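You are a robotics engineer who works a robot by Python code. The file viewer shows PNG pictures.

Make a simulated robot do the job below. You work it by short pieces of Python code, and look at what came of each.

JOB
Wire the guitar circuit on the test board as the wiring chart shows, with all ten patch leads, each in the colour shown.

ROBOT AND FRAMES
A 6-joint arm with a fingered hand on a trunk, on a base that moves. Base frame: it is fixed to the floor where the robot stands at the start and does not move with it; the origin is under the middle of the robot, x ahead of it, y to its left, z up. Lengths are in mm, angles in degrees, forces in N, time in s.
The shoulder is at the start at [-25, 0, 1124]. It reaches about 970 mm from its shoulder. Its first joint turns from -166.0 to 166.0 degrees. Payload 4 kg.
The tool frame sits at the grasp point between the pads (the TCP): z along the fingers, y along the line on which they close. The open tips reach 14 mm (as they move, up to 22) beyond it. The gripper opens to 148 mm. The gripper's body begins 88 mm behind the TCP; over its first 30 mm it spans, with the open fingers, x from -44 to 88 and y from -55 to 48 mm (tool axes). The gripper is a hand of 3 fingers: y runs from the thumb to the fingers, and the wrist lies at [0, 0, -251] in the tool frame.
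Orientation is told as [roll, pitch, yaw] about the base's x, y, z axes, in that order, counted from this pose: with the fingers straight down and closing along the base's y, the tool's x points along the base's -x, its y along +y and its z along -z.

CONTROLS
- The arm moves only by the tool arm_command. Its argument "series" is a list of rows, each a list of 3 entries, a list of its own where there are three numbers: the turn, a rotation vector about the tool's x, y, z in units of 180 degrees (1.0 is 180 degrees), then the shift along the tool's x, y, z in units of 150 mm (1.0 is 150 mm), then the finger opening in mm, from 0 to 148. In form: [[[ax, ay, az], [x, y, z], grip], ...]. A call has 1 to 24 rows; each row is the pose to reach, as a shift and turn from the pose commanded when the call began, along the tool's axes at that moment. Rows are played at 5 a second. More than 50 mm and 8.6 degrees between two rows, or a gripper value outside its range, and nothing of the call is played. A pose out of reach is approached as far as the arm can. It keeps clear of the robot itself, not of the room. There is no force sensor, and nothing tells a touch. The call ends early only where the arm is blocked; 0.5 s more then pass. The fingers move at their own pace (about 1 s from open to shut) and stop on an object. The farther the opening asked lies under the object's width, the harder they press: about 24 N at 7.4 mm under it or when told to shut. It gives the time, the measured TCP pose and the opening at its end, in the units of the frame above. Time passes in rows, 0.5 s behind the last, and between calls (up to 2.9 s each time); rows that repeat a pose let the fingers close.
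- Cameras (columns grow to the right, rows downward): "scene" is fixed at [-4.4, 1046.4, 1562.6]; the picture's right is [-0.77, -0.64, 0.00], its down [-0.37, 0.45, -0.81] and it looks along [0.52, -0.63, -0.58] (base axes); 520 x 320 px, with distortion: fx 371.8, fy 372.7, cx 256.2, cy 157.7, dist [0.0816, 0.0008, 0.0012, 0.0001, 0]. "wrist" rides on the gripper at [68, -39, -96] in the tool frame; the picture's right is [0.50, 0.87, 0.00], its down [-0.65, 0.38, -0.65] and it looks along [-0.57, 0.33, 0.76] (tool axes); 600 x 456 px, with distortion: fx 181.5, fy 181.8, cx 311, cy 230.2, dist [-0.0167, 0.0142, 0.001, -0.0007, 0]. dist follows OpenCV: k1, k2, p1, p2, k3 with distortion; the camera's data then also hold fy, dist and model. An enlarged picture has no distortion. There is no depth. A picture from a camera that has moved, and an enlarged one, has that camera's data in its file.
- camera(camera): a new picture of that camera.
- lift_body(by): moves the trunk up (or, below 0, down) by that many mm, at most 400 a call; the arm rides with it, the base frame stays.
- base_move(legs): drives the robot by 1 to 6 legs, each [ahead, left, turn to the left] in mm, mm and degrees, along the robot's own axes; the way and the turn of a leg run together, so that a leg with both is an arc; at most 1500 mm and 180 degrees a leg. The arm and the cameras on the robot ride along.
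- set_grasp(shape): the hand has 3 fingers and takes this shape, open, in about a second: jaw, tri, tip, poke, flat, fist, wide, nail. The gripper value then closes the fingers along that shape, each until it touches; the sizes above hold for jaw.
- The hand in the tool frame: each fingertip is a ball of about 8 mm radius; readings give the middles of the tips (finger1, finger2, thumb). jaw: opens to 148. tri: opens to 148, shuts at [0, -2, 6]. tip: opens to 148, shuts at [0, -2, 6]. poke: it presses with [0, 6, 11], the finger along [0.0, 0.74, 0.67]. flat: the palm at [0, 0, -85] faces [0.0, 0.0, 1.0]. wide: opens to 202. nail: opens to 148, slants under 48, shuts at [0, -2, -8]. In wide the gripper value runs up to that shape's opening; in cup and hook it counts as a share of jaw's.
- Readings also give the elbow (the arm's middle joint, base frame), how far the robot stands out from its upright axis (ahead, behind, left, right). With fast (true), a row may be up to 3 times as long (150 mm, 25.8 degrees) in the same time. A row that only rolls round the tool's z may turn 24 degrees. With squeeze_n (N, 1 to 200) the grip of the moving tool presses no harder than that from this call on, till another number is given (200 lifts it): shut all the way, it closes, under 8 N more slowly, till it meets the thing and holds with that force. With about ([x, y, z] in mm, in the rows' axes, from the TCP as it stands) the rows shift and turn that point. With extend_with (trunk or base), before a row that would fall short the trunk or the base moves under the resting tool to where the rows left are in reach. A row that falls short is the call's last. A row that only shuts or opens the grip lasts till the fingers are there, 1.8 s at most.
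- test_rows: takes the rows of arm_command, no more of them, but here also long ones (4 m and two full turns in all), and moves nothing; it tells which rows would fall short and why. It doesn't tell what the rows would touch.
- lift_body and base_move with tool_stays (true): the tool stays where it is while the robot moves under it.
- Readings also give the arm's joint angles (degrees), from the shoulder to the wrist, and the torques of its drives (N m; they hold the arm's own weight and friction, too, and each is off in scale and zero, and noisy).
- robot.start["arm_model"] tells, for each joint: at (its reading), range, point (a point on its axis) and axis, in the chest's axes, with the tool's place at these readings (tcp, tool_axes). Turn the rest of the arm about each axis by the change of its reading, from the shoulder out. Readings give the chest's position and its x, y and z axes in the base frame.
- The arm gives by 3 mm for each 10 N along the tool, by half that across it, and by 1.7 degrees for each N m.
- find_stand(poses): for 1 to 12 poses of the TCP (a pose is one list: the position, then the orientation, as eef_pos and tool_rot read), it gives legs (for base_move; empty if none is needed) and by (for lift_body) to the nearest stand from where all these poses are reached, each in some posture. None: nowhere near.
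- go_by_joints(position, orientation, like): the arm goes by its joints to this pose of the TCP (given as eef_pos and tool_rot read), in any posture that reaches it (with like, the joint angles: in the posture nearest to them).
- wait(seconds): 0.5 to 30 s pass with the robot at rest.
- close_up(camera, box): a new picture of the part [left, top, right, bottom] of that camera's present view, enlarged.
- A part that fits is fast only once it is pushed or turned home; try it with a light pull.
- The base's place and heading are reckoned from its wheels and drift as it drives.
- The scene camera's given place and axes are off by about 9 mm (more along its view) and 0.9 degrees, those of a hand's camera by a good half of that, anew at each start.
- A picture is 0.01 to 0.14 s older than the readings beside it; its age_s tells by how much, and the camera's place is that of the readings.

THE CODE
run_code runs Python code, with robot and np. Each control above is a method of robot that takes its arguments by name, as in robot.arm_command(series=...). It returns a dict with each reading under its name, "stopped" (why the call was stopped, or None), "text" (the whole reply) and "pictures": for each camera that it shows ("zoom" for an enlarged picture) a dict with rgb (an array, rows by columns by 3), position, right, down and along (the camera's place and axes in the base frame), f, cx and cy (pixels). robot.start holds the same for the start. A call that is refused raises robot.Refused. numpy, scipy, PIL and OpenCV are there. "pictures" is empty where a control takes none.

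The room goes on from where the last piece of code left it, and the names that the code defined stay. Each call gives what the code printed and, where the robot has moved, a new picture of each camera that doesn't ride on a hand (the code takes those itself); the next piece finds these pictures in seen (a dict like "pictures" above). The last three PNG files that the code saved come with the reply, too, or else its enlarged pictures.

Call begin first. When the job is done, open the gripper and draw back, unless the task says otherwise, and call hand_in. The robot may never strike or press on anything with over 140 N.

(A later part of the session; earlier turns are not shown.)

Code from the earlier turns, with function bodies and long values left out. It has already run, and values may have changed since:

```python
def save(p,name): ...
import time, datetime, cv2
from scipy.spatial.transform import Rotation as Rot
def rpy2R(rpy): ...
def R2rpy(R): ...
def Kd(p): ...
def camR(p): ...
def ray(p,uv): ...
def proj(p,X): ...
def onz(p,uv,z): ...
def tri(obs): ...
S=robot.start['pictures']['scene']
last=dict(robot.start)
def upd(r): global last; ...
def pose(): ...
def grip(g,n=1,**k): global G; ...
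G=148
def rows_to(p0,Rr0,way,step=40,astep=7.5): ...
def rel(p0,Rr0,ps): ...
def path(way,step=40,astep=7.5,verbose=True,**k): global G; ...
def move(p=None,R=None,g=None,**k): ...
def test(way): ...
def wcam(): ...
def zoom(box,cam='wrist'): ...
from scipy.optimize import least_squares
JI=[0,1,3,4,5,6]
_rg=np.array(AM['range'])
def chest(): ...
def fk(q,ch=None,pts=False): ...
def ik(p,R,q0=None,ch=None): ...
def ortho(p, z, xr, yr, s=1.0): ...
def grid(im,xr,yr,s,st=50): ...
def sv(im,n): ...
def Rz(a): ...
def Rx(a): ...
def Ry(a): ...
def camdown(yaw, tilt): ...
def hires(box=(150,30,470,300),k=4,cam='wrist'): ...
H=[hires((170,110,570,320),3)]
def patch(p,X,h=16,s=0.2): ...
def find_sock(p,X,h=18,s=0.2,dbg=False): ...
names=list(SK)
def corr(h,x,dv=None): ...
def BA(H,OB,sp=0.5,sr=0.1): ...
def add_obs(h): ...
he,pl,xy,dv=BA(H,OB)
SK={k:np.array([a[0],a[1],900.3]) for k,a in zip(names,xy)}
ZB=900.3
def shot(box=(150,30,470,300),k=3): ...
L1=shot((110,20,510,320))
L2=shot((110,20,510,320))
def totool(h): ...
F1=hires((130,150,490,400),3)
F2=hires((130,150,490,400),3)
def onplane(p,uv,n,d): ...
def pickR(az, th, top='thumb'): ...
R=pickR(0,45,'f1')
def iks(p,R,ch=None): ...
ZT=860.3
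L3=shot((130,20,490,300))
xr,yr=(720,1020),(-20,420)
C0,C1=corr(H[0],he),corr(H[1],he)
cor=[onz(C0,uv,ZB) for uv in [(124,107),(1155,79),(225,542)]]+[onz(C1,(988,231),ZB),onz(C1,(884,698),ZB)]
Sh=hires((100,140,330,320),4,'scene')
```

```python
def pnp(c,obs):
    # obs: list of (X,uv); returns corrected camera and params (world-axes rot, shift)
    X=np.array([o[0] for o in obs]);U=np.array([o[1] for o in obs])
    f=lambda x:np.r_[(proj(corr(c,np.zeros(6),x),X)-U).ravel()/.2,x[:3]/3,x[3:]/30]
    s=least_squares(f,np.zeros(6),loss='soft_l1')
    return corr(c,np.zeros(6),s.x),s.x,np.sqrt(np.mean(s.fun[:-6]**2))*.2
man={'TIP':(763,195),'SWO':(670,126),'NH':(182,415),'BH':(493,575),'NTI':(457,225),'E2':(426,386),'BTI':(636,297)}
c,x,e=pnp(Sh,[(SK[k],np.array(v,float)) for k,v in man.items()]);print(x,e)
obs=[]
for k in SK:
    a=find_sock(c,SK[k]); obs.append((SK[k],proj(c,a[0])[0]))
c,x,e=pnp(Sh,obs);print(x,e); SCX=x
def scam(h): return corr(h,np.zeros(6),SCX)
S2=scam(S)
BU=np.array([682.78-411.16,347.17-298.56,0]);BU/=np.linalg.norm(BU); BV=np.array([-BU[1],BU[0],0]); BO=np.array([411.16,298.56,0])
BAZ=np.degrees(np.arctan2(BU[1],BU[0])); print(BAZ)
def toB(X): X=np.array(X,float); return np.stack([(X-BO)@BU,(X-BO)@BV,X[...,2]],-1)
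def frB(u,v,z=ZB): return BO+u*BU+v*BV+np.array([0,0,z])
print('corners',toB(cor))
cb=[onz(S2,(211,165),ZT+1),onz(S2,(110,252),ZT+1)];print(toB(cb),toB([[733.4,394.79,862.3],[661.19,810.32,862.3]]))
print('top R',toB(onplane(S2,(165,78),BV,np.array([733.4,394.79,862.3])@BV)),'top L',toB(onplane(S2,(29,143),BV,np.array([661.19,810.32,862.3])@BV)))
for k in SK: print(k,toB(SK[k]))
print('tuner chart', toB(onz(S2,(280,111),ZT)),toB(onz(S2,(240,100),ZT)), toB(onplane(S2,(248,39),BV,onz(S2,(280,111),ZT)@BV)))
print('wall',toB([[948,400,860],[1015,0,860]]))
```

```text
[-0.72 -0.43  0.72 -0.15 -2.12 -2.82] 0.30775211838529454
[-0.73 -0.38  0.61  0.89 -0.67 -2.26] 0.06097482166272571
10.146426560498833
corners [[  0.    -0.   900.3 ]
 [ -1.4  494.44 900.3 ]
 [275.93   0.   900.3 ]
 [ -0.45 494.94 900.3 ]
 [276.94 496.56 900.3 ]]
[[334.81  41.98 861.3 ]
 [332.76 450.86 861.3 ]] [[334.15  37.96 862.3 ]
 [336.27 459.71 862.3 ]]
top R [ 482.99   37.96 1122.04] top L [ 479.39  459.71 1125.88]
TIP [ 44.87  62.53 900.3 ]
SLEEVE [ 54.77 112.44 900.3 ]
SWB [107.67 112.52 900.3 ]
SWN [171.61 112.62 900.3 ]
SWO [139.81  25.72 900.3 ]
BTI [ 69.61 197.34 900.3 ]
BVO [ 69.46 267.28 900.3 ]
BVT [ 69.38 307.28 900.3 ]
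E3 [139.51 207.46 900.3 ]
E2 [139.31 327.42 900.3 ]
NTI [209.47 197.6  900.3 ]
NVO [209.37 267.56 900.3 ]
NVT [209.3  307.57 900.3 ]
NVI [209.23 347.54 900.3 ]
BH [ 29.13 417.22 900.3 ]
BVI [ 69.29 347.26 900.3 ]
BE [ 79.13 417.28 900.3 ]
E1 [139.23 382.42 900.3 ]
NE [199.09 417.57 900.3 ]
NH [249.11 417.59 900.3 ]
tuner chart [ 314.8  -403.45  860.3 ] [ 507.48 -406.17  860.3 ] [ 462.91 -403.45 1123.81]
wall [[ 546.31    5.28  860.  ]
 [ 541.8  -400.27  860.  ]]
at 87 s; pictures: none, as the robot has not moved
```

```python
# ---- world = board frame
OFF=[Rz(-BAZ),-Rz(-BAZ)@BO]; OFF0=[OFF[0].copy(),OFF[1].copy()]
SKb=SK; SK={k:toB(v) for k,v in SKb.items()}
def pose(): return OFF[0]@np.array(last['eef_pos'],float)+OFF[1], OFF[0]@rpy2R(last['tool_rot'])
def chest(): return OFF[0]@np.array(last['chest position'])+OFF[1],OFF[0]@np.array(last['chest axes']).T
def tow(h,O=None):
    O=O or OFF
    q=dict(h); q['position']=O[0]@h['position']+O[1]
    for k in ('right','down','along'): q[k]=O[0]@h[k]
    return q
def shot(box=(150,30,470,300),k=3): return tow(corr(hires(box,k),he))
def sshot(box,k=6): return tow(scam(hires(box,k,'scene')),OFF0)
L1w,L2w,L3w=tow(L1),tow(L2),tow(L3)
PLUGGED={}
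def sd_box(P,lo,hi):
    q=np.maximum(np.array(lo)-P,P-np.array(hi)); return np.linalg.norm(np.maximum(q,0),axis=-1)+np.minimum(q.max(-1),0)
def sd_cyl(P,c,r,z1):
    a=np.hypot(P[:,0]-c[0],P[:,1]-c[1])-r;b=P[:,2]-z1
    return np.hypot(np.maximum(a,0),np.maximum(b,0))+np.minimum(np.maximum(a,b),0)
def sd_chart(P,u0,v0,v1):
    n=np.array([-262,147])/np.hypot(262,147)
    d=(P[:,0]-u0)*n[0]+(P[:,2]-861)*n[1]
    q=np.stack([np.maximum(d,P[:,2]-1127),np.maximum(v0-P[:,1],P[:,1]-v1)],1)
    return np.linalg.norm(np.maximum(q,0),axis=-1)+np.minimum(q.max(-1),0)
def world(P,skip=()):
    D={'bench':sd_box(P,(-20,-1500,780),(600,1500,ZT)),'board':sd_box(P,(-1,0,800),(277,496,ZB)),'wall':541-P[:,0],
       'chart':sd_chart(P,333,36,462),'chart2':sd_chart(P,313,-830,-400),'neckjig':sd_box(P,(0,-1200,800),(300,-430,930)),
       'puB':sd_box(P,(16,446,800),(94,487,ZB+16)),'puN':sd_box(P,(188,446,800),(264,487,ZB+16)),'switch':sd_cyl(P,(163,65),5,ZB+24),'swbase':sd_cyl(P,(163,65),13,ZB+4),'jack':sd_cyl(P,(44,23),9,ZB+5)}
    for n,c in (('tB',(21,197)),('vB',(21,307)),('tN',(257,197)),('vN',(250,305))): D[n]=sd_cyl(P,c,12,ZB+17)
    for k in PLUGGED: D['p'+k]=np.minimum(sd_cyl(P,SK[k],6,ZB+27),sd_cyl(P,SK[k],3.5,ZB+40))
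    return {k:v for k,v in D.items() if k not in skip}
def handsph(g):
    out=[];r=g/2+8
    for a in (30,150,270):
        e=np.array([np.cos(np.radians(a)),np.sin(np.radians(a)),0]);ez=np.array([0,0,1.])
        J=[(r,6,8),(r+14-max(0,g-40)*.13,-12-max(0,g-40)*.05,10),(47.5+(g-16)*.32*(1-max(0,g-40)*.002),-40,11.5),(40,-90,12)]
        for i in range(3):
            for t in np.linspace(0,1,4)[:-1]:
                j=np.array(J[i])*(1-t)+np.array(J[i+1])*t; out.append(np.r_[e*j[0]+ez*j[1],j[2]])
        out.append(np.r_[e*38-ez*100,17])
    out+=[[0,0,-125,46],[0,0,-165,42],[0,0,-205,42],[0,0,-251,62],[72,-41.5,-102,15],[82,-47,-115,16],[55,-32,-118,10]]
    return np.array(out,float)
def clear(p,R,g,q=None,skip=(),ch=None):
    s=handsph(g);P=p+s[:,:3]@R.T;rad=s[:,3]
    if q is not None:
        _,_,J=fk(q,ch,pts=True); wr=p-251*R[:,2]
        A=[wr+(J[2]-wr)*t for t in np.linspace(0,1,7)]+[J[2]+(J[1]-J[2])*t for t in np.linspace(0,.8,5)]
        P=np.vstack([P,A]);rad=np.r_[rad,[62]*7,[72]*5]
    D=world(P,skip); return sorted([(round(float((v-rad).min()),1),k,int((v-rad).argmin())) for k,v in D.items()])
def jac_ik(p,R,q,ch=None,it=12):
    q=np.array(q,float)
    for _ in range(it):
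        pp,RR=fk(q,ch); e=np.r_[p-pp,200*Rot.from_matrix(R@RR.T).as_rotvec()]
        if np.linalg.norm(e)<.2: break
        J=[]
        for j in JI:
            q2=q.copy();q2[j]+=.01;p2,R2=fk(q2,ch);J.append(np.r_[p2-pp,200*Rot.from_matrix(R2@RR.T).as_rotvec()]/.01)
        J=np.array(J).T; dq=np.linalg.solve(J.T@J+.01*np.eye(6),J.T@e); dq*=min(1,15/np.abs(dq).max())
        q[JI]=np.clip(q[JI]+dq,_rg[JI,0]+1,_rg[JI,1]-1)
    pp,RR=fk(q,ch); return q,np.linalg.norm(np.r_[p-pp,200*Rot.from_matrix(R@RR.T).as_rotvec()])
def check(ps,skip=(),q=None,ch=None):
    q=np.array(last['joint angles']) if q is None else q; worst=(1e9,);we=0;jump=0
    for p,R,g in ps:
        q2,e=jac_ik(p,R,q,ch);jump=max(jump,np.abs(q2-q).max());q=q2;we=max(we,e)
        worst=min(worst,clear(p,R,g,q,skip,ch)[0])
    return we,worst,jump,q
_path=path
class Bad(Exception): pass
def path(way,step=40,astep=7.5,mc=3,skip=(),**k):
    p0,Rr0=pose()
    way=[(np.array(w[0],float),w[1],(w[2] if len(w)>2 and w[2] is not None else G)) for w in way]
    we,worst,jump,q=check(rows_to(p0,Rr0,way,min(step,25),astep),skip)
    if we>2 or worst[0]<mc or q[3]<12: raise Bad(f'refused: reach {we:.1f} clear {worst} jump {jump:.0f} q {q}')
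    if jump>45: print('wrist swings',round(jump))
    v=k.pop('verbose',True)
    if not _path(way,step,astep,verbose=False,**k): raise Bad('stopped')
    if v: print('at',pose()[0],'gap',last['finger_gap'],'q',np.round(last['joint angles']),'clr',worst)
    return True
# ---- plug finder on a plane
COL={'r':lambda a:(a[...,0]-np.maximum(a[...,1],a[...,2]))/(a.sum(-1)+20)>0.25,
     'g':lambda a:(a[...,1]-np.maximum(a[...,0],a[...,2]))/(a.sum(-1)+20)>0.10,
     'b':lambda a:((a[...,2]-a[...,1])/(a.sum(-1)+20)>0.2),
     'y':lambda a:((np.minimum(a[...,0],a[...,1])-a[...,2])/(a.sum(-1)+20)>0.22)&(a[...,1]>.7*a[...,0]),
     'w':lambda a:(a.min(-1)>75)&((a.max(-1)-a.min(-1))/(a.max(-1)+1)<0.14)}
def basis(a):
    e=np.cross(a,[0.3,0.5,0.81]);e/=np.linalg.norm(e);return e,np.cross(a,e)
PL=dict(L=26.,r=6.,pin=12.7,rp=1.6,rel=10.)
def ring(c,a,r,n=24):
    e1,e2=basis(a);t=np.linspace(0,2*np.pi,n,endpoint=False)[:,None];return c+r*(e1*np.cos(t)+e2*np.sin(t))
def hulls(c,F,a):
    # F: centre of the body's front face, a: unit axis toward the pin tip
    parts=[np.vstack([ring(F,a,PL['r']),ring(F-a*PL['L'],a,PL['r'])]),np.vstack([ring(F-a*PL['L'],a,3.6),ring(F-a*(PL['L']+PL['rel']),a,2.7)]),
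           np.vstack([ring(F,a,PL['rp']),ring(F+a*(PL['pin']-1.2),a,PL['rp']),ring(F+a*PL['pin'],a,.7)])]
    return [cv2.convexHull(proj(c,P).astype('f4'))[:,0] for P in parts]
def draw(c,F,a,pad=40,sc=2,col=(255,0,255)):
    hs=hulls(c,F,a);A=np.vstack(hs);lo=np.maximum(A.min(0)-pad,0).astype(int);hi=(A.max(0)+pad).astype(int)
    im=cv2.resize(c['rgb'][lo[1]:hi[1],lo[0]:hi[0]],None,fx=sc,fy=sc,interpolation=cv2.INTER_CUBIC)
    for h in hs: cv2.polylines(im,[(((h-lo+.5)*sc-.5)*16).astype('i4')],True,col,1,cv2.LINE_AA,4)
    return im
from scipy.optimize import minimize
def azv(az,el=0): return np.array([np.cos(np.radians(az))*np.cos(np.radians(el)),np.sin(np.radians(az))*np.cos(np.radians(el)),np.sin(np.radians(el))])
def fit_lying(c,col,mid,az,z):
    mid=np.array([mid[0],mid[1],z]);uv=proj(c,mid)[0];dist=np.linalg.norm(mid-c['position']);h=int(45*c['f']/((mid-c['position'])@c['along']))+10
    lo=np.maximum(uv-h,0).astype(int);im=c['rgb'][lo[1]:lo[1]+2*h,lo[0]:lo[0]+2*h].astype(float)
    m=COL[col](im).astype('f4')*2-1; m=cv2.resize(m,None,fx=3,fy=3)
    def sc(x):
        a=azv(x[2]*3);F=np.array([x[0],x[1],z])+a*13;M=np.zeros(m.shape,'u1')
        for hh in hulls(c,F,a)[:2]: cv2.fillConvexPoly(M,(((hh-lo+.5)*3-.5)*16).astype('i4'),255,cv2.LINE_AA,4)
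        return -(m*M).sum()/(M.sum()+1)*1.0-(m*M).sum()/255/m.size*5
    x0=np.array([mid[0],mid[1],az/3])
    cand=[x0+[i,j,0] for i in range(-8,9,4) for j in range(-8,9,4)];x0=min(cand,key=sc)
    for _ in range(2):
        s=minimize(sc,x0,method='Nelder-Mead',options=dict(initial_simplex=np.vstack([x0,x0+2*np.eye(3)]),xatol=.03,fatol=1e-4));x0=s.x
    a=azv(s.x[2]*3);return np.array([s.x[0],s.x[1],z])+a*13,a,s.fun
def tile(ims,h=400):
    return np.hstack([cv2.resize(i,(int(i.shape[1]*h/i.shape[0]),h),interpolation=cv2.INTER_AREA) for i in ims])
ims=[];LY={}
for nm,col,P in [('g1','g',(842,111)),('w','w',(791,137)),('g2','g',(785,177)),('y','y',(789,223))]:
    F,a,s=fit_lying(L3w,col,toB([P[0],P[1],0]),-2,ZT+6);LY[nm]=(F,a);print(nm,F,np.degrees(np.arctan2(a[1],a[0])),s);ims.append(draw(L3w,F,a,sc=3))
sv(tile(ims,500),'a.png'); print(pose(),chest())
```

```text
g1 [ 401.25 -259.52  866.3 ] -0.2607283067786039 -1.1467747407563218
w [ 356.32 -226.35  866.3 ] -0.7353294862482302 -1.1426764198231447
g2 [ 357.64 -185.63  866.3 ] -1.6045075338718509 -1.1738267618966165
y [ 369.72 -141.9   866.3 ] -2.971733136025153 -1.124805187799781
(array([ 334.94, -206.29,  975.5 ]), array([[-0.84,  0.51,  0.16],
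       [ 0.52,  0.85, -0.  ],
       [-0.14,  0.08, -0.99]])) (array([-365.11,  144.52, 1127.  ]), array([[ 0.99,  0.02,  0.13],
       [-0.02,  1.  , -0.  ],
       [-0.13,  0.  ,  0.99]]))
at 87 s; pictures: a.png
```

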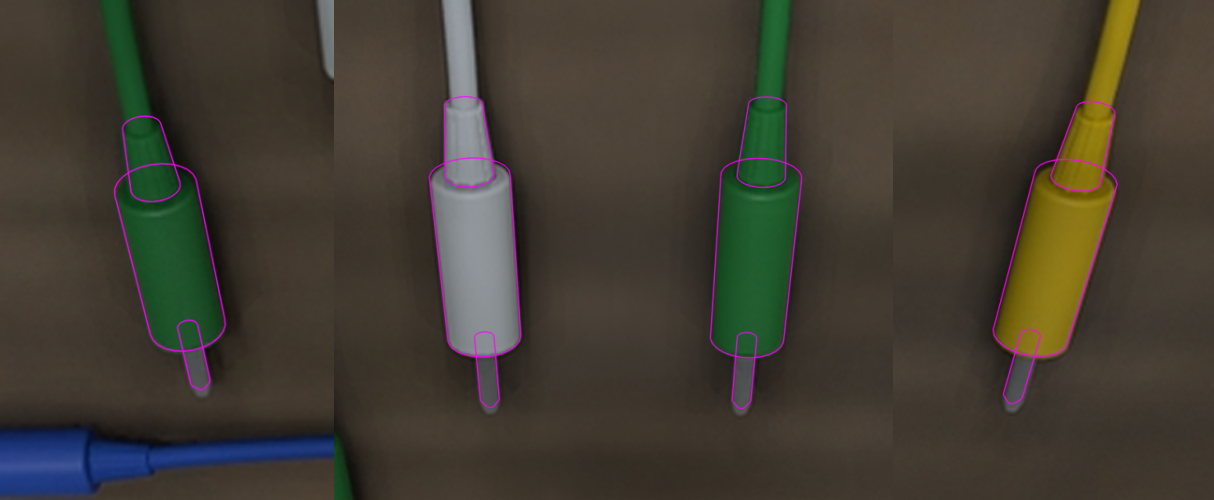

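```python
def tip_pinch(g,top='thumb'):
    r=g/2+8; v=np.array([0,r/2,6.])
    return Rz(120)@v if top=='f1' else (Rz(-120)@v if top=='f2' else v)
def pick_pose(F,a,th=45,back=20,g=22,h=8.3,top='thumb',zs=None):
    az=np.degrees(np.arctan2(a[1],a[0]));R=pickR(az,th,top)
    P=F-a*back; P=np.array([P[0],P[1],(F[2]-6 if zs is None else zs)+h])
    return P-R@tip_pinch(g,top),R
print(tip_pinch(22,'f1'))
F,a=LY['g1']; p,R=pick_pose(F,a)
print(clear(p,R,22)[:3],iks(p,R))
path([((300,-230,980),camdown(0,0),22),(p+[0,0,60],R,22)])
path([(p+[0,0,20],R,22)]); upd(robot.wait(seconds=0.5))
c=shot((230,110,400,280),6); F2_,a2,s=fit_lying(c,'g',F-13*a,0,ZT+6); print(F2_,a2,F); 
sv(c['rgb'],'a.png'); sv(draw(c,F2_,a2),'b.png'); print(last['fingertips'])
```

```text
[-8.23 -4.75  6.  ]
[(0.3, 'bench', 0), (58.5, 'chart2', 35), (99.0, 'neckjig', 35)] [array([  35.02,   63.83,    0.  ,   53.08, -118.  ,  -32.02,  -81.87]), array([35.02, 63.83,  0.  , 53.09, 61.99, 32.  , 98.13])]
Traceback (most recent call last):
  File "code23", line 12, in <module>
    path([((300,-230,980),camdown(0,0),22),(p+[0,0,60],R,22)])
    ~~~~^^^^^^^^^^^^^^^^^^^^^^^^^^^^^^^^^^^^^^^^^^^^^^^^^^^^^^
  File "code22", line 74, in path
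    if we>2 or worst[0]<mc or q[3]<12: raise Bad(f'refused: reach {we:.1f} clear {worst} jump {jump:.0f} q {q}')
                                       ^^^^^^^^^^^^^^^^^^^^^^^^^^^^^^^^^^^^^^^^^^^^^^^^^^^^^^^^^^^^^^^^^^^^^^^^^
Bad: refused: reach 299.4 clear (60.3, 'bench', 0) jump 11 q [  35.41   57.75    0.     55.4    57.75   33.86 -171.  ]
at 87 s; pictures: none, as the robot has not moved
```

```python
def best_q(p,R,q0=None,ch=None,sign=1):
    q0=np.array(last['joint angles']) if q0 is None else q0
    c=[]
    for s5,s6,s7 in [(q0[4],q0[5],q0[6]),(0,60,-100),(0,60,100),(100,50,0),(-100,50,0),(100,50,-130),(-100,50,130),(100,50,130),(-100,50,-130)]:
        q,e=jac_ik(np.array(p,float),R,[q0[0],30,0,85,s5,sign*abs(s6),s7],ch,it=40)
        if e<1 and q[5]*sign>0 and q[3]>12:
            c.append(q)
            if np.abs(q-q0).max()<60: break
    if not c: return None
    return min(c,key=lambda q:np.abs(q-q0).sum())
def goto(p,R,g=None,mc=10,skip=(),step=40,astep=7.5,**k):
    g=G if g is None else g; p=np.array(p,float)
    q0=np.array(last['joint angles']); q1=best_q(p,R)
    if q1 is None: raise Bad('no ik')
    p0,Rr0=pose(); e0=p0-fk(q0)[0]
    N=200; fine=[fk(q0+(q1-q0)*t) for t in np.linspace(0,1,N+1)]
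    way=[];pc,Rc=p0,Rr0
    for i in range(1,N+1):
        pp,RR=fine[i]; t=i/N; lin=p0+(p-p0)*t
        pp=pp+e0*(1-t)
        if k.get('straight',True): pp=lin
        if i==N: way.append((p,R,g))
        elif np.linalg.norm(pp-pc)>step*.85 or np.degrees(Rot.from_matrix(Rc.T@RR).magnitude())>astep*.8:
            way.append((pp,RR,g));pc,Rc=pp,RR
    k.pop('straight',None)
    return path(way,step=step*1.15,astep=min(8.4,astep*1.12),mc=mc,skip=skip,**k)
p,R=pick_pose(F,a,top='f1')
goto(p+[0,0,80],R,22)
path([(p+[0,0,20],R,22)]); upd(robot.wait(seconds=0.5))
c=shot((230,110,400,280),6); F2_,a2,s=fit_lying(c,'g',F-13*a,0,ZT+6); print(F2_,a2,F); 
sv(c['rgb'],'a.png'); sv(draw(c,F2_,a2),'b.png'); print(last['fingertips'])
```

```text
Traceback (most recent call last):
  File "code24", line 29, in <module>
    goto(p+[0,0,80],R,22)
    ~~~~^^^^^^^^^^^^^^^^^
  File "code24", line 27, in goto
    return path(way,step=step*1.15,astep=min(8.4,astep*1.12),mc=mc,skip=skip,**k)
  File "code22", line 74, in path
    if we>2 or worst[0]<mc or q[3]<12: raise Bad(f'refused: reach {we:.1f} clear {worst} jump {jump:.0f} q {q}')
                                       ^^^^^^^^^^^^^^^^^^^^^^^^^^^^^^^^^^^^^^^^^^^^^^^^^^^^^^^^^^^^^^^^^^^^^^^^^
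Bad: refused: reach 720.0 clear (-8.3, 'board', 42) jump 32 q [ 24.12 117.     0.     3.    11.15 114.    84.78]
at 87 s; pictures: none, as the robot has not moved
```

```python
p0,Rr=pose(); _path([(p0+[-70,20,0],Rr,22)])
goto(p+[0,0,80],R,22)
path([(p+[0,0,20],R,22)]); upd(robot.wait(seconds=0.5))
c=shot((230,110,400,280),6); F2_,a2,s=fit_lying(c,'g',F-13*a,0,ZT+6); print(F2_,a2,F); 
sv(c['rgb'],'a.png'); sv(draw(c,F2_,a2),'b.png'); print(last['fingertips'])
```

```text
at [699.8, 162.1, 974.3] [4.8, -8.4, -21.6] gap 93.1 q [30.2, 43.8, 0.0, 64.3, 10.2, 57.1, -94.7]
at [ 386.45 -260.72  959.1 ] gap 22.7 q [ 36.  57.   0.  53.  52.  37. -11.] clr (80.0, 'bench', 20)
at [ 383.14 -258.8   900.3 ] gap 22.7 q [ 35.  61.   0.  55.  61.  32. -21.] clr (20.3, 'bench', 10)
[ 401.28 -262.21  866.3 ] [ 1.   -0.01  0.  ] [ 401.25 -259.52  866.3 ]
[[16.0, 8.2, 5.5], [-15.3, 8.8, 5.7], [-0.5, -19.1, 5.6]]
at 94 s; pictures: scene, a.png, b.png
```

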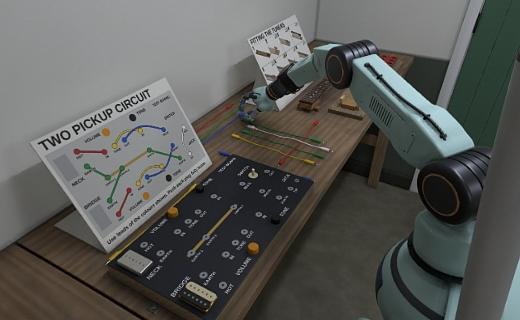

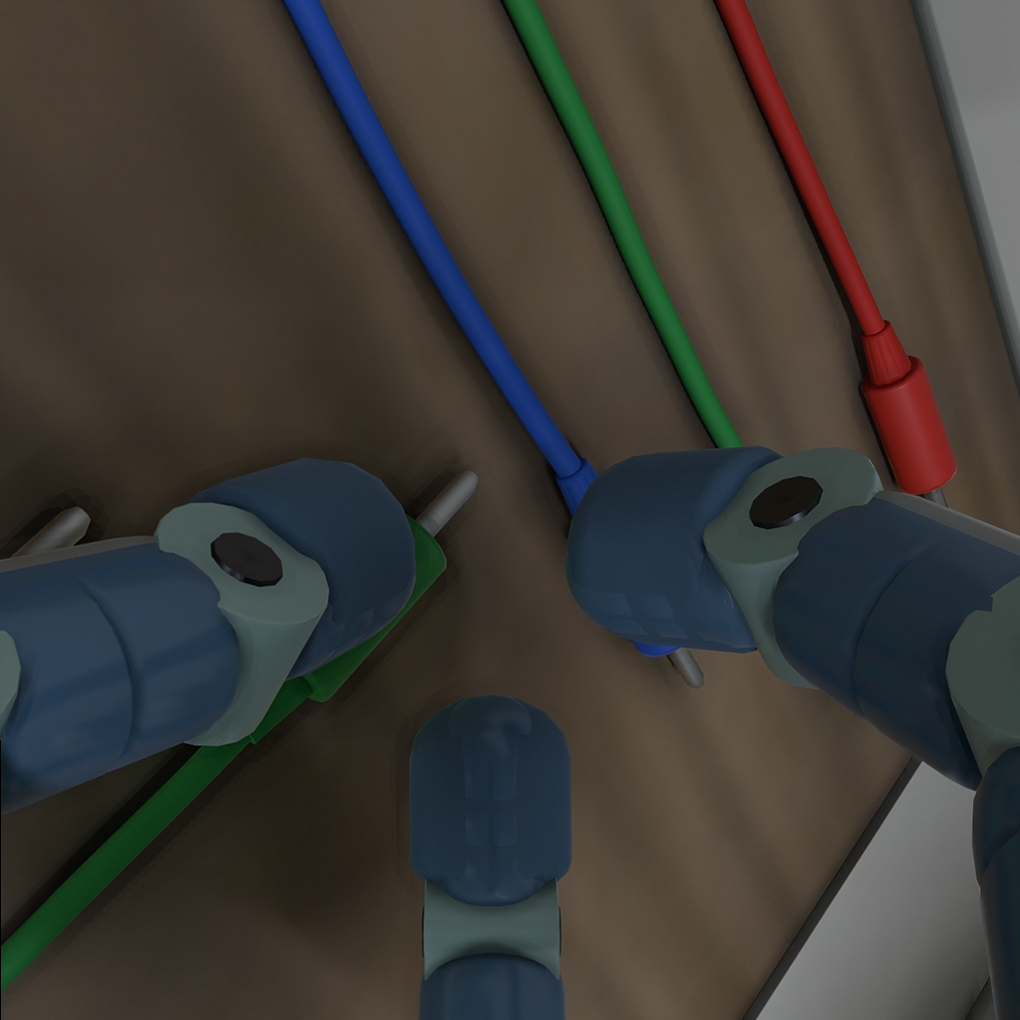

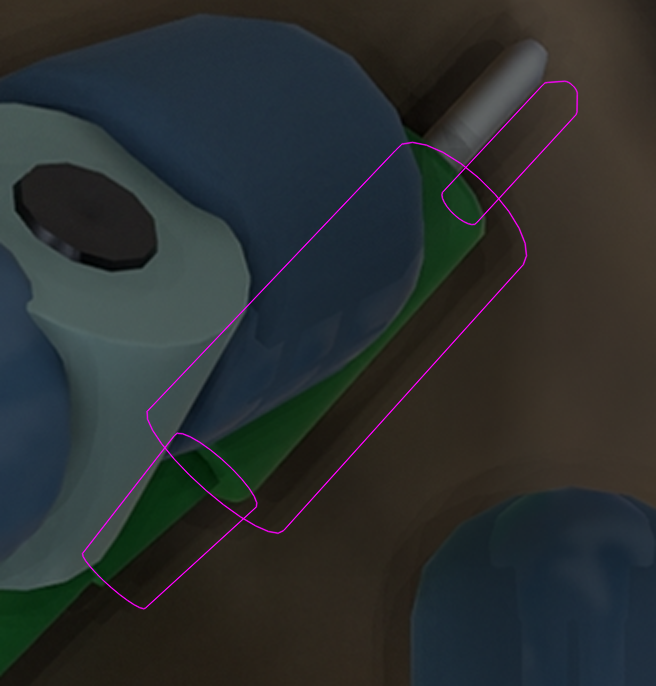

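```python
sv(draw(c,F,a),'a.png'); print(p,pose()[0])
path([(p+[0,0,5],R,22),(p,R,22)],mc=-2,step=10); upd(robot.wait(seconds=0.5)); print(pose()[0]-p,last['fingertips'],last['joint torques'])
c=shot((260,170,360,246),6); sv(c['rgb'],'b.png')
```

```text
[ 383.73 -259.44  879.56] [ 383.14 -257.69  899.7 ]
at [ 386.47 -261.23  881.2 ] gap 22.7 q [ 35.  64.   0.  53.  62.  32. -22.] clr (0.3, 'bench', 10)
[ 2.64 -1.77  1.64] [[16.0, 8.2, 5.5], [-15.3, 8.8, 5.7], [-0.5, -19.1, 5.6]] [2.72, -26.83, 0.2, -7.9, 0.41, -0.03, 0.0]
at 96 s; pictures: scene, a.png, b.png
```

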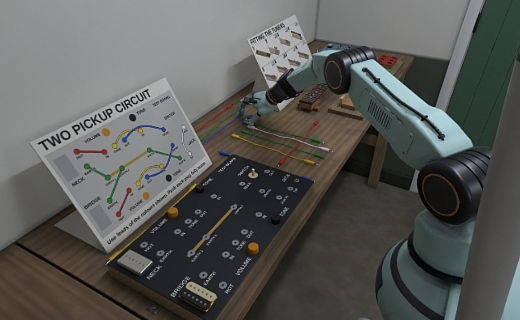

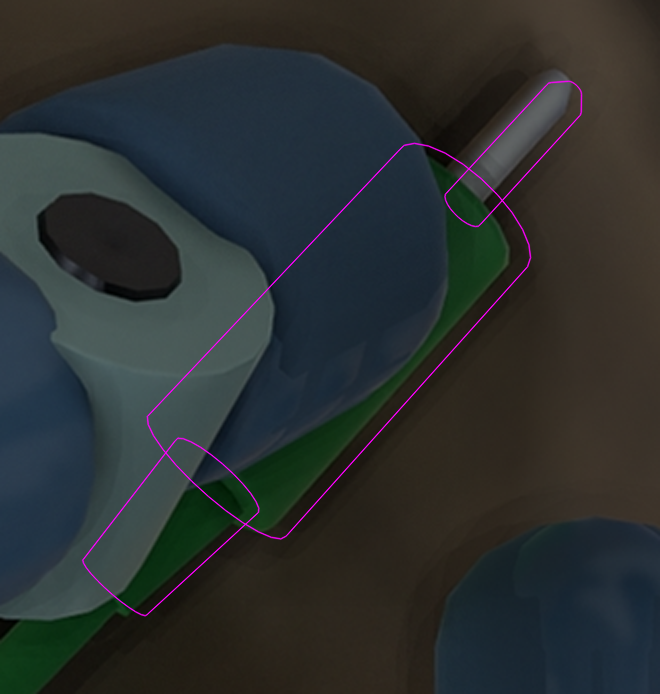

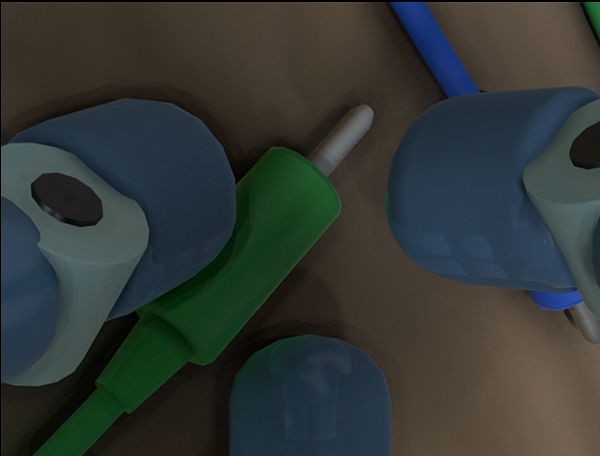

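```python
_Rc=np.mean([h['tcp'][1].T@camR(h) for h in H],0);U,_,Vt=np.linalg.svd(_Rc);RC=U@Vt;PC=np.array([67.55,-39.,-96.])
def rpose(): return OFF[0]@np.array(last['eef_pos'],float)+OFF[1], OFF[0]@rpy2R(last['tool_rot'])
def tcp_of(c):
    # c: hand-eye corrected world camera -> tool pose
    Rc=camR(c)@Rot.from_rotvec(np.radians(he[:3])).as_matrix().T; pos=c['position']-Rc@he[3:6]; R=Rc@RC.T
    return pos-R@PC,R
def cpose(): return tcp_of(tow(corr(robot.camera(camera='wrist')['pictures']['wrist'],he)))
def blend(A,B,w): return A[0]+(B[0]-A[0])*w, A[1]@Rot.from_rotvec(w*Rot.from_matrix(A[1].T@B[1]).as_rotvec()).as_matrix()
def mpose(): return blend(cpose(),rpose(),.2)
CMD=list(mpose())
def pose(): return CMD[0].copy(),CMD[1].copy()
def resync(): CMD[:]=mpose()
def _path(way,step=40,astep=7.5,verbose=True,w=0.4,tol=6,hold=0,**k):
    global G
    p0,Rr0=pose()
    way=[(x[0],x[1],(x[2] if len(x)>2 and x[2] is not None else G)) for x in way]
    ps=rows_to(p0,Rr0,way,step,astep); ps+=[ps[-1]]*hold
    while ps:
        ch,ps=ps[:24],ps[24:]
        r=upd(robot.arm_command(series=rel(p0,Rr0,ch),**k)); G=ch[-1][2]
        p0,Rr0=ch[-1][0],ch[-1][1]; CMD[:]=[p0,Rr0]
        pm,Rm=rpose(); e=np.linalg.norm(pm-p0); ea=np.degrees(Rot.from_matrix(Rm.T@Rr0).magnitude())
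        if r['stopped'] or e>tol or ea>3 or 'out of reach' in r['text']:
            print('!! stop',r['stopped'],'err',pm-p0,round(ea,1)); print(r['text']); resync(); return False
    if w: CMD[:]=blend(CMD,mpose(),w)
    return True
def c2tool(c):
    p,R=tcp_of(c);q=dict(c);q['position']=R.T@(c['position']-p)
    for k in ('right','down','along'): q[k]=R.T@c[k]
    return q
from scipy.ndimage import map_coordinates
def colscore(im,col):
    a=im.astype('f4');s=a.sum(-1)+20;R_,G_,B_=a[...,0],a[...,1],a[...,2]
    if col=='r': return ((R_-np.maximum(G_,B_))/s-.25)/.12
    if col=='g': return ((G_-np.maximum(R_,B_))/s-.11)/.08
    if col=='b': return ((B_-G_)/s-.21)/.08
    if col=='y': return np.minimum(((np.minimum(R_,G_)-B_)/s-.22)/.1,(G_/(R_+1)-.55)*8)
    if col=='w': return np.minimum((a.min(-1)-62)/20,(0.19-(a.max(-1)-a.min(-1))/(a.max(-1)+1))/.05)
def sil(c,F,a):
    # 3D silhouette samples (point, outward image normal, kind) of body, relief and pin
    v=c['position']-F; vp=v-(v@a)*a; d=np.linalg.norm(vp); e1=vp/d; e2=np.cross(a,e1); h=v@a
    P=[];Q=[];K=[]
    def side(s,r,k):
        for sg in (1,-1):
            n=e1*(r/d)+sg*e2*np.sqrt(1-(r/d)**2);X=F+a*s+n*r;P.append(X);Q.append(X+n*.1);K.append(k)
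    for s in np.linspace(-PL['L']+1.5,-1.5,14): side(s,PL['r'],0)
    for s in np.linspace(-PL['L']-4,-PL['L']-PL['rel']+1,4): side(s,PL['r1']+(PL['r2']-PL['r1'])*(-s-PL['L'])/PL['rel'],3)
    for s in np.linspace(5,PL['pin']-3,6): side(s,PL['rp'],2)
    for s0,dr,k in ((0,1,1),(-PL['L'],-1,4)):
        far=(h-s0)*dr>0  # this face is seen -> its far rim is the outline
        for t in np.radians([-62,-52,-42,-32,-22,22,32,42,52,62]):
            if k==4 and far and abs(t)<.8: continue
            n=(-1 if far else 1)*e1*np.cos(t)+e2*np.sin(t)
            X=F+a*(s0-dr*PL['e'])+n*(PL['r']-PL['e']);tg=np.cross(a,n);nn=np.cross(tg,X-c['position']);nn/=np.linalg.norm(nn)
            if nn@a*dr<0: nn=-nn
            X=X+nn*PL['e'];P.append(X);Q.append(X+nn*.1);K.append(k)
    X=F+a*(PL['pin']-PL['rt']);w_=(X-c['position']);w_/=np.linalg.norm(w_);nn=a-(a@w_)*w_;nn/=np.linalg.norm(nn)
    for _ in range(1): P.append(X+nn*PL['rt']);Q.append(X+nn*(PL['rt']+.1));K.append(5)
    P=np.array(P);u=proj(c,P);n=proj(c,np.array(Q))-u;n/=np.linalg.norm(n,axis=1)[:,None]
    return P,u,n,np.array(K)
PL.update(r1=3.7,r2=2.7,e=.7,rt=1.0,pin=13.5)
def edges(c,col,F,a,rng):
    P,u,n,K=sil(c,F,a);ppm=c['f']/((F-c['position'])@c['along']);R_=max(3,rng*ppm)
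    t=np.arange(-R_-3,R_+3.01,.25);XY=u[:,None]+n[:,None]*t[None,:,None];tg=np.stack([-n[:,1],n[:,0]],1)
    im=c['rgb'].astype('f4');prof=0
    for o in (-1,0,1):
        Z=XY+tg[:,None]*o;prof=prof+np.stack([map_coordinates(im[...,j],[Z[...,1],Z[...,0]],order=1,mode='nearest') for j in range(3)],-1)/3
    cs=np.clip(colscore(prof,col),-1,1);out=[]
    for i in range(len(u)):
        gr=np.linalg.norm(prof[i,8:]-prof[i,:-8],axis=1);tt=t[4:-4]
        if K[i] in (2,5):
            ins=prof[i,:-8];sat=(ins.max(1)-ins.min(1))/(ins.max(1)+1);s=np.clip(prof[i,:-8].sum(1)-prof[i,8:].sum(1),0,None)*(sat<.25)*np.exp(-(tt/R_)**2);thr=14
        else:
            ok=np.clip((cs[i,:-16]-cs[i,16:])/1.2,0,1)*(cs[i,:-16]>0)*(cs[i,16:]<.3);s=gr*np.pad(ok,4)*np.exp(-.5*(tt/R_)**2);thr=6
        j=s.argmax()
        if s[j]>thr and 0<j<len(s)-1:
            jj=np.arange(max(0,j-4),min(len(s),j+5));ww=(s[jj] if K[i] in(2,5) else gr[jj])**3;out.append((i,u[i]+n[i]*(tt[jj]@ww/ww.sum())))
    return out
def fit_plug(cs,col,F,a,z=None,rngs=(2.5,1.5,.8,.5),wpin=1.,prior=None):
    cs=cs if isinstance(cs,list) else [cs]
    for rng in rngs:
        E=[edges(c,col,F,a,rng) for c in cs];e1,e2=basis(a)
        def un(x): b=a+e1*x[3]/20+e2*x[4]/20;return F+x[:3],b/np.linalg.norm(b)
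        def f(x):
            Fx,ax=un(x);res=[]
            for c,e in zip(cs,E):
                if not e: continue
                P,u,n,K=sil(c,Fx,ax);I=[i for i,_ in e];U=np.array([v for _,v in e]);ppm=c['f']/((Fx-c['position'])@c['along'])
                wk=np.array([1,1,.6*wpin,.3,.7,1.5*wpin])[K[I]]
                res+=list(((U-u[I])*n[I]).sum(1)*wk/max(.35,rng*ppm*.12))
            res+=list(x[:3]/8)+list(x[3:]/6)
            if z is not None: res+=[(Fx[2]-ax[2]*13-z)/.05,ax[2]/.01]
            if prior: res+=list(prior(Fx,ax))
            return np.array(res)
        s=least_squares(f,np.zeros(5),loss='cauchy' if rng<2 else 'soft_l1');F,a=un(s.x)
    n=sum(len(e) for e in E);fit_plug.E=E;fit_plug.info=(n,int((np.abs(s.fun[:n])<1.5).sum()))
    return F,a
def drawE(c,F,a,E=None,pad=30,sc=2):
    hs=hulls(c,F,a);A=np.vstack(hs);lo=np.maximum(A.min(0)-pad,0).astype(int);hi=(A.max(0)+pad).astype(int)
    im=cv2.resize(c['rgb'][lo[1]:hi[1],lo[0]:hi[0]],None,fx=sc,fy=sc,interpolation=cv2.INTER_CUBIC); im=(255*(im/255.)**.7).astype('u1')
    for u in sil(c,F,a)[1]: cv2.circle(im,tuple((((u-lo+.5)*sc-.5)*16).astype(int)),24,(255,0,255),-1,cv2.LINE_AA,4)
    for _,u in E or []: cv2.circle(im,tuple((((u-lo+.5)*sc-.5)*16).astype(int)),14,(0,255,255),-1,cv2.LINE_AA,4)
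    return im
F3,a3=fit_plug(c,'g',F,a,z=ZT+6,rngs=(4,2.5,1.5,.8,.5)); print(F3,a3,fit_plug.info,'tcp',pose()[0],tcp_of(c)[0],p)
sv(drawE(c,F3,a3,fit_plug.E[0]),'a.png')
F4,a4=fit_plug(c,'g',F3,a3); print(F4,a4,fit_plug.info);sv(drawE(c,F4,a4,fit_plug.E[0]),'b.png')
pp,RR=tcp_of(c); print('tips',[pp+RR@np.array(t) for t in last['fingertips']])
```

```text
[ 402.06 -259.28  866.6 ] [1.   0.01 0.02] (52, 40) tcp [ 386.04 -261.23  881.87] [ 385.96 -261.24  882.04] [ 383.73 -259.44  879.56]
[ 401.64 -258.88  867.3 ] [1.   0.01 0.02] (52, 43)
tips [array([ 402.53, -260.39,  890.89]), array([ 383.68, -276.54,  871.8 ]), array([ 382.99, -244.97,  870.94])]
at 96 s; pictures: a.png, b.png
```

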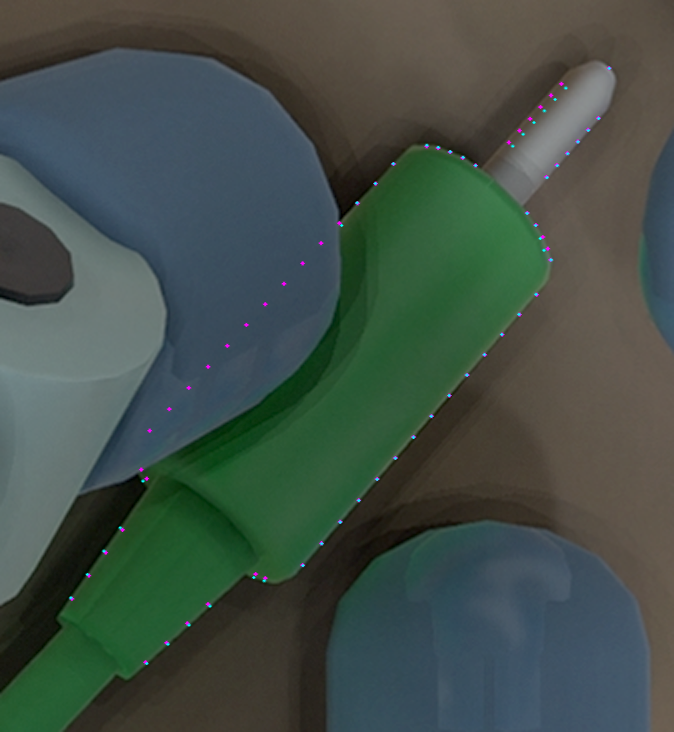

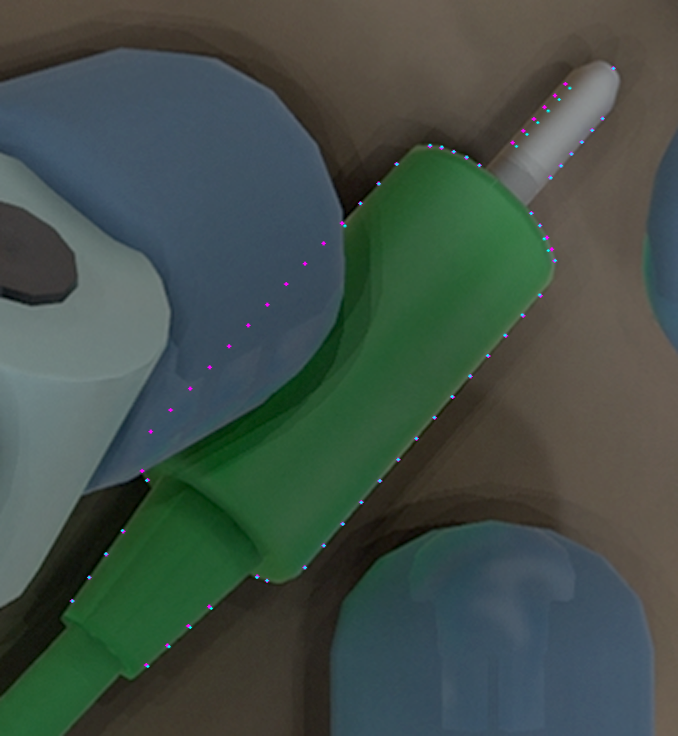

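```python
F,a=F3,a3; p,R=pick_pose(F,a,top='f1',zs=ZT)
for dz in (1.5,0,-1,-2):
    _path([(p+[0,0,dz],R)],w=0,hold=1); pp,RR=cpose()
    print(dz,pp-p,rpose()[0]-p,last['fingertips'],last['joint torques'])
c=shot((260,170,360,246),6); F3,a3=fit_plug(c,'g',F,a); print(F3,a3); sv(c['rgb'],'b.png')
```

```text
1.5 [-1.1   1.15  0.63] [-1.52 -0.51  0.14] [[16.0, 8.2, 5.5], [-15.3, 8.8, 5.7], [-1.1, -18.0, 6.0]] [2.75, -25.45, -0.32, -6.96, 0.17, 0.09, -0.04]
0 [-1.36  0.08 -0.65] [-1.37  0.27  0.34] [[16.0, 8.2, 5.5], [-15.3, 8.8, 5.7], [0.4, -17.8, 5.7]] [3.18, -23.34, -0.24, -6.29, -0.05, 0.09, -0.01]
-1 [-1.71  0.18 -0.45] [-1.77  0.34  0.54] [[16.0, 8.2, 5.5], [-15.3, 8.8, 5.7], [0.4, -17.8, 5.7]] [2.54, -23.2, 0.0, -5.83, -0.26, 0.04, 0.02]
-2 [-1.76  0.12 -0.44] [-1.77  0.34  0.54] [[16.0, 8.2, 5.5], [-15.3, 8.8, 5.7], [0.4, -17.8, 5.7]] [2.71, -21.62, 0.24, -4.67, -0.35, 0.17, -0.13]
[ 400.7  -258.63  865.34] [1.   0.01 0.02]
at 98 s; pictures: scene, b.png
```

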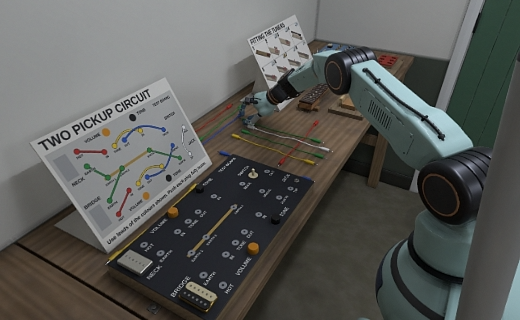

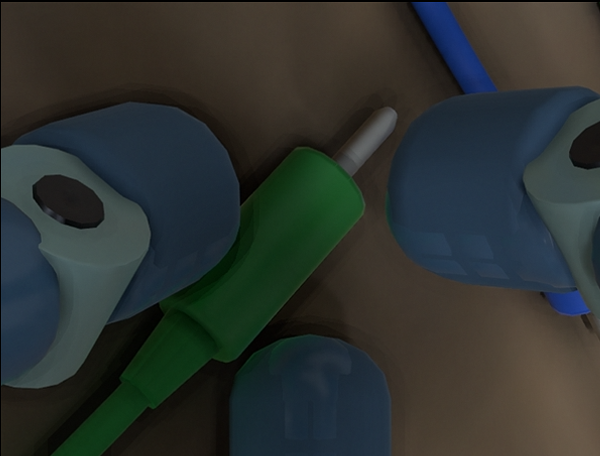

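```python
def grip(g,n=1,**k):
    global G
    G=g; r=upd(robot.arm_command(series=[[[0,0,0],[0,0,0],g]]*n,**k)); return r
def inhand(col,F0,a0,box=(260,165,360,241),**k):
    c=c2tool(shot(box,6)); F,a=fit_plug(c,col,F0,a0,**k); return c,F,a
pp,RR=tcp_of(c); Ft,at=RR.T@(F3-pp),RR.T@a3; print(Ft,at)
_path([(p+[0,0,-1],R)],w=0)
r=grip(0,3,squeeze_n=10); print(r['finger_gap'],r['fingertips'])
c1,Ft,at=inhand('g',Ft,at,rngs=(4,2.5,1.5,.8,.5)); print(Ft,at,fit_plug.info)
_path([(p+[0,0,25],R)],w=0,step=6,hold=2); print(last['finger_gap'],last['fingertips'])
c2,Ft2,at2=inhand('g',Ft,at,rngs=(4,2.5,1.5,.8,.5)); print(Ft2,at2,fit_plug.info)
sv(np.hstack([c1['rgb'],c2['rgb']]),'a.png'); sv(drawE(c2,Ft2,at2,fit_plug.E[0]),'b.png')
```

```text
[ 2.72  1.07 22.43] [0.62 0.36 0.7 ]
10.8 [[6.2, 3.6, 6.1], [-13.4, 7.8, 4.7], [0.3, -13.0, 4.5]]
[ 3.49  3.64 21.59] [0.61 0.37 0.7 ] (26, 20)
0.0 [[3.8, 3.4, 6.2], [-7.3, 3.4, 5.7], [-0.4, -5.6, 5.4]]
[ 4.24  2.66 21.58] [0.5  0.67 0.55] (1, 1)
at 102 s; pictures: scene, a.png, b.png
```

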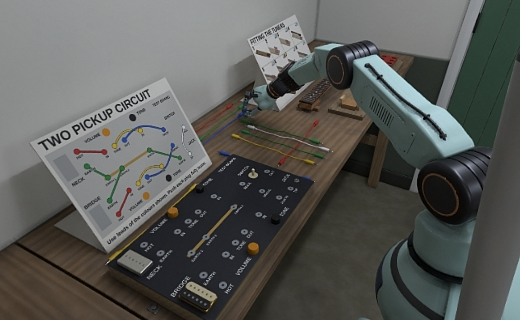

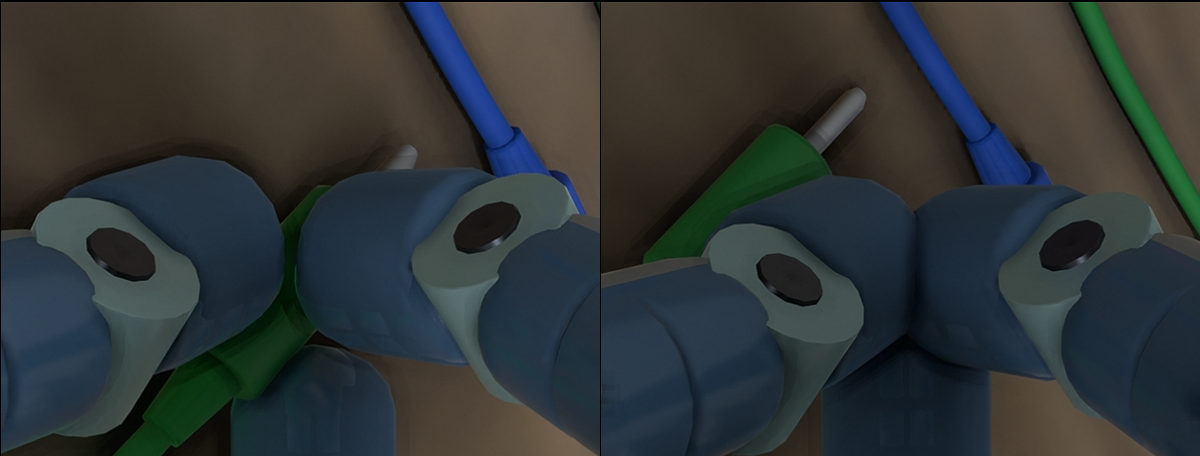

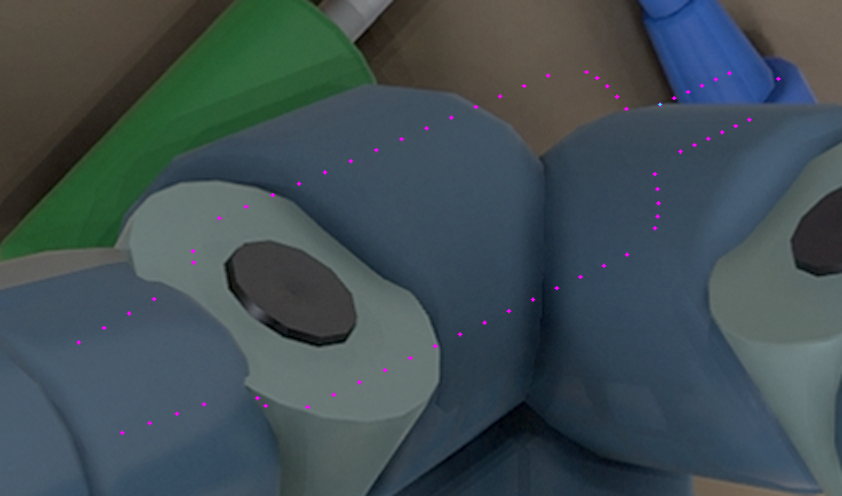

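```python
grip(22,2,squeeze_n=200)
p,R=pick_pose(F,a,th=50,top='f1',zs=ZT)
path([(p+[0,0,8],R)],mc=0,hold=2)
c=shot((255,165,355,241),6); F3,a3=fit_plug(c,'g',F,a,z=ZT+6,rngs=(5,4,2.5,1.5,.8,.5)); print(F3,a3,fit_plug.info)
sv(drawE(c,F3,a3,fit_plug.E[0]),'a.png')
F,a=F3,a3
p,R=pick_pose(F,a,th=50,top='f1',zs=ZT)
path([(p+[0,0,3],R)],mc=0,hold=1,w=.6)
_path([(p+[0,0,-.5],R)],w=0,hold=1); print(cpose()[0]-p,last['joint torques'])
c=shot((260,165,360,241),6); pp,RR=tcp_of(c); Ft,at=RR.T@(F-pp),RR.T@a
r=grip(11,3); print(r['finger_gap'],r['fingertips'])
c1,Ft,at=inhand('g',Ft,at,rngs=(4,2.5,1.5,.8,.5)); print(Ft,at,fit_plug.info)
_path([(p+[0,0,25],R)],w=0,step=6,hold=2); print(last['finger_gap'],last['fingertips'])
c2,Ft2,at2=inhand('g',Ft,at,rngs=(4,2.5,1.5,.8,.5)); print(Ft2,at2,fit_plug.info)
sv(np.hstack([c['rgb'],c1['rgb'],c2['rgb']]),'b.png'); sv(drawE(c2,Ft2,at2,fit_plug.E[0]),'c.png')
```

```text
at [ 383.25 -259.54  887.12] gap 20.6 q [ 36.  63.   0.  57.  75.  32. -35.] clr (8.3, 'bench', 10)
[ 406.78 -255.46  866.3 ] [0.91 0.42 0.  ] (13, 8)
Traceback (most recent call last):
  File "code30", line 9, in <module>
    path([(p+[0,0,3],R)],mc=0,hold=1,w=.6)
    ~~~~^^^^^^^^^^^^^^^^^^^^^^^^^^^^^^^^^^
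  File "code22", line 74, in path
    if we>2 or worst[0]<mc or q[3]<12: raise Bad(f'refused: reach {we:.1f} clear {worst} jump {jump:.0f} q {q}')
                                       ^^^^^^^^^^^^^^^^^^^^^^^^^^^^^^^^^^^^^^^^^^^^^^^^^^^^^^^^^^^^^^^^^^^^^^^^^
Bad: refused: reach 16.9 clear (3.3, 'bench', 10) jump 17 q [ 39.82  79.     0.    23.48  58.18  60.   -29.75]
at 104 s; pictures: scene, a.png
```

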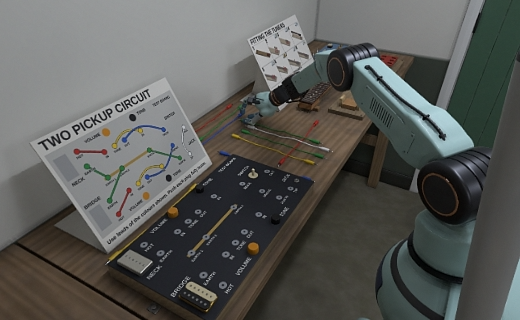

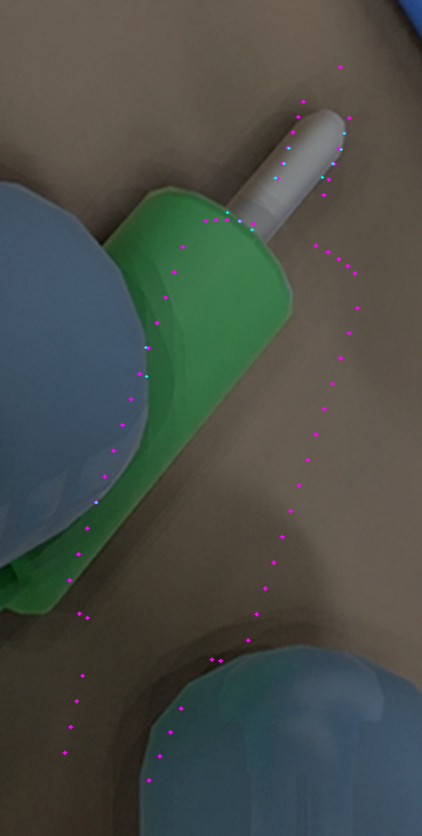

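```python
def fingermask(im):
    a=im.astype('f4');s=a.sum(-1)+20
    return (((a[...,2]-a[...,0])/s>.125)&((a[...,2]-a[...,1])/s<.17)&(a[...,2]>a[...,1]))|(((a[...,1]-a[...,0])/s>.045)&(np.abs(a[...,1]-a[...,2])/s<.03))
_t=np.linspace(0,2*np.pi,12,endpoint=False)
def coarse(c,col,F,a,z=None,rp=6,ra=15,seed=0,prior=None):
    dep=(F-a*13-c['position'])@c['along'];ppm=c['f']/dep;sc=min(1,4/ppm)
    im=cv2.resize(c['rgb'],None,fx=sc,fy=sc,interpolation=cv2.INTER_AREA)
    pl=colscore(im,col)>0; m=np.where(pl,1,np.where(fingermask(im),-.08,-1)).astype('f4')
    cm=np.pad(np.cumsum(m,1),((0,0),(1,0)));Rc=camR(c);e1,e2=basis(a);rng=np.random.default_rng(seed)
    if z is not None: e1=np.cross([0,0,1.],a);e1/=np.linalg.norm(e1);e2=e1*0
    M0=F-a*13
    def un(x):
        b=a+e1*x[3]+e2*x[4];b/=np.linalg.norm(b);M=M0+x[:3]
        if z is not None: M=np.array([M[0],M[1],z]);b[2]=0;b/=np.linalg.norm(b)
        return M+b*13,b
    buf=np.zeros(m.shape,'u1')
    def score(x):
        Fx,b=un(x);f1,f2=basis(b);rg=np.cos(_t)[:,None]*f1+np.sin(_t)[:,None]*f2;buf[:]=0
        for P in (np.vstack([Fx+6.1*rg,Fx-b*26+6.1*rg]),np.vstack([Fx-b*26+3.7*rg,Fx-b*36+2.7*rg])):
            X=(P-c['position'])@Rc;u=((X[:,:2]/X[:,2:]*c['f']+[c['cx'],c['cy']])+.5)*sc-.5
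            cv2.fillConvexPoly(buf,cv2.convexHull((u*16).astype('i4')),1,8,4)
        return cv2.sumElems(cv2.multiply(m,buf,dtype=cv2.CV_32F))[0]/(ppm*sc)**2-(0 if prior is None else np.sum(np.square(prior(Fx,b))))
    mu=np.zeros(5);sd=np.r_[[rp]*3,[np.radians(ra)]*2];C=np.diag(sd**2)
    for it in range(14):
        X=rng.multivariate_normal(mu,C,160 if it<3 else 70);s=np.array([score(x) for x in X])-.5*((X/sd)**2).sum(1)
        E=X[np.argsort(-s)[:14]];D=E-mu;mu=E.mean(0);C=.35*C+.65*(np.cov(E.T)+.3*D.T@D/len(D))
    coarse.s=score(mu);return un(mu)
def locate(c,col,F,a,z=None,rp=6,ra=15,prior=None,**k):
    F,a=coarse(c,col,F,a,z,rp,ra,prior=prior);F,a=fit_plug(c,col,F,a,z=z,rngs=(1.8,1.2,.8,.5),prior=prior,**k)
    return F,a
F,a=np.array([402.06,-259.28,866.3]),np.array([1.,0,0])
t0=time.time();F3,a3=locate(c,'g',F,a,z=ZT+6); print(F3,a3,fit_plug.info,coarse.s,time.time()-t0)
sv(drawE(c,F3,a3,fit_plug.E[0]),'a.png')
```

```text
[ 402.99 -252.3   866.47] [1.   0.02 0.01] (45, 33) 141.18750039115548 3.3563108444213867
at 104 s; pictures: a.png
```

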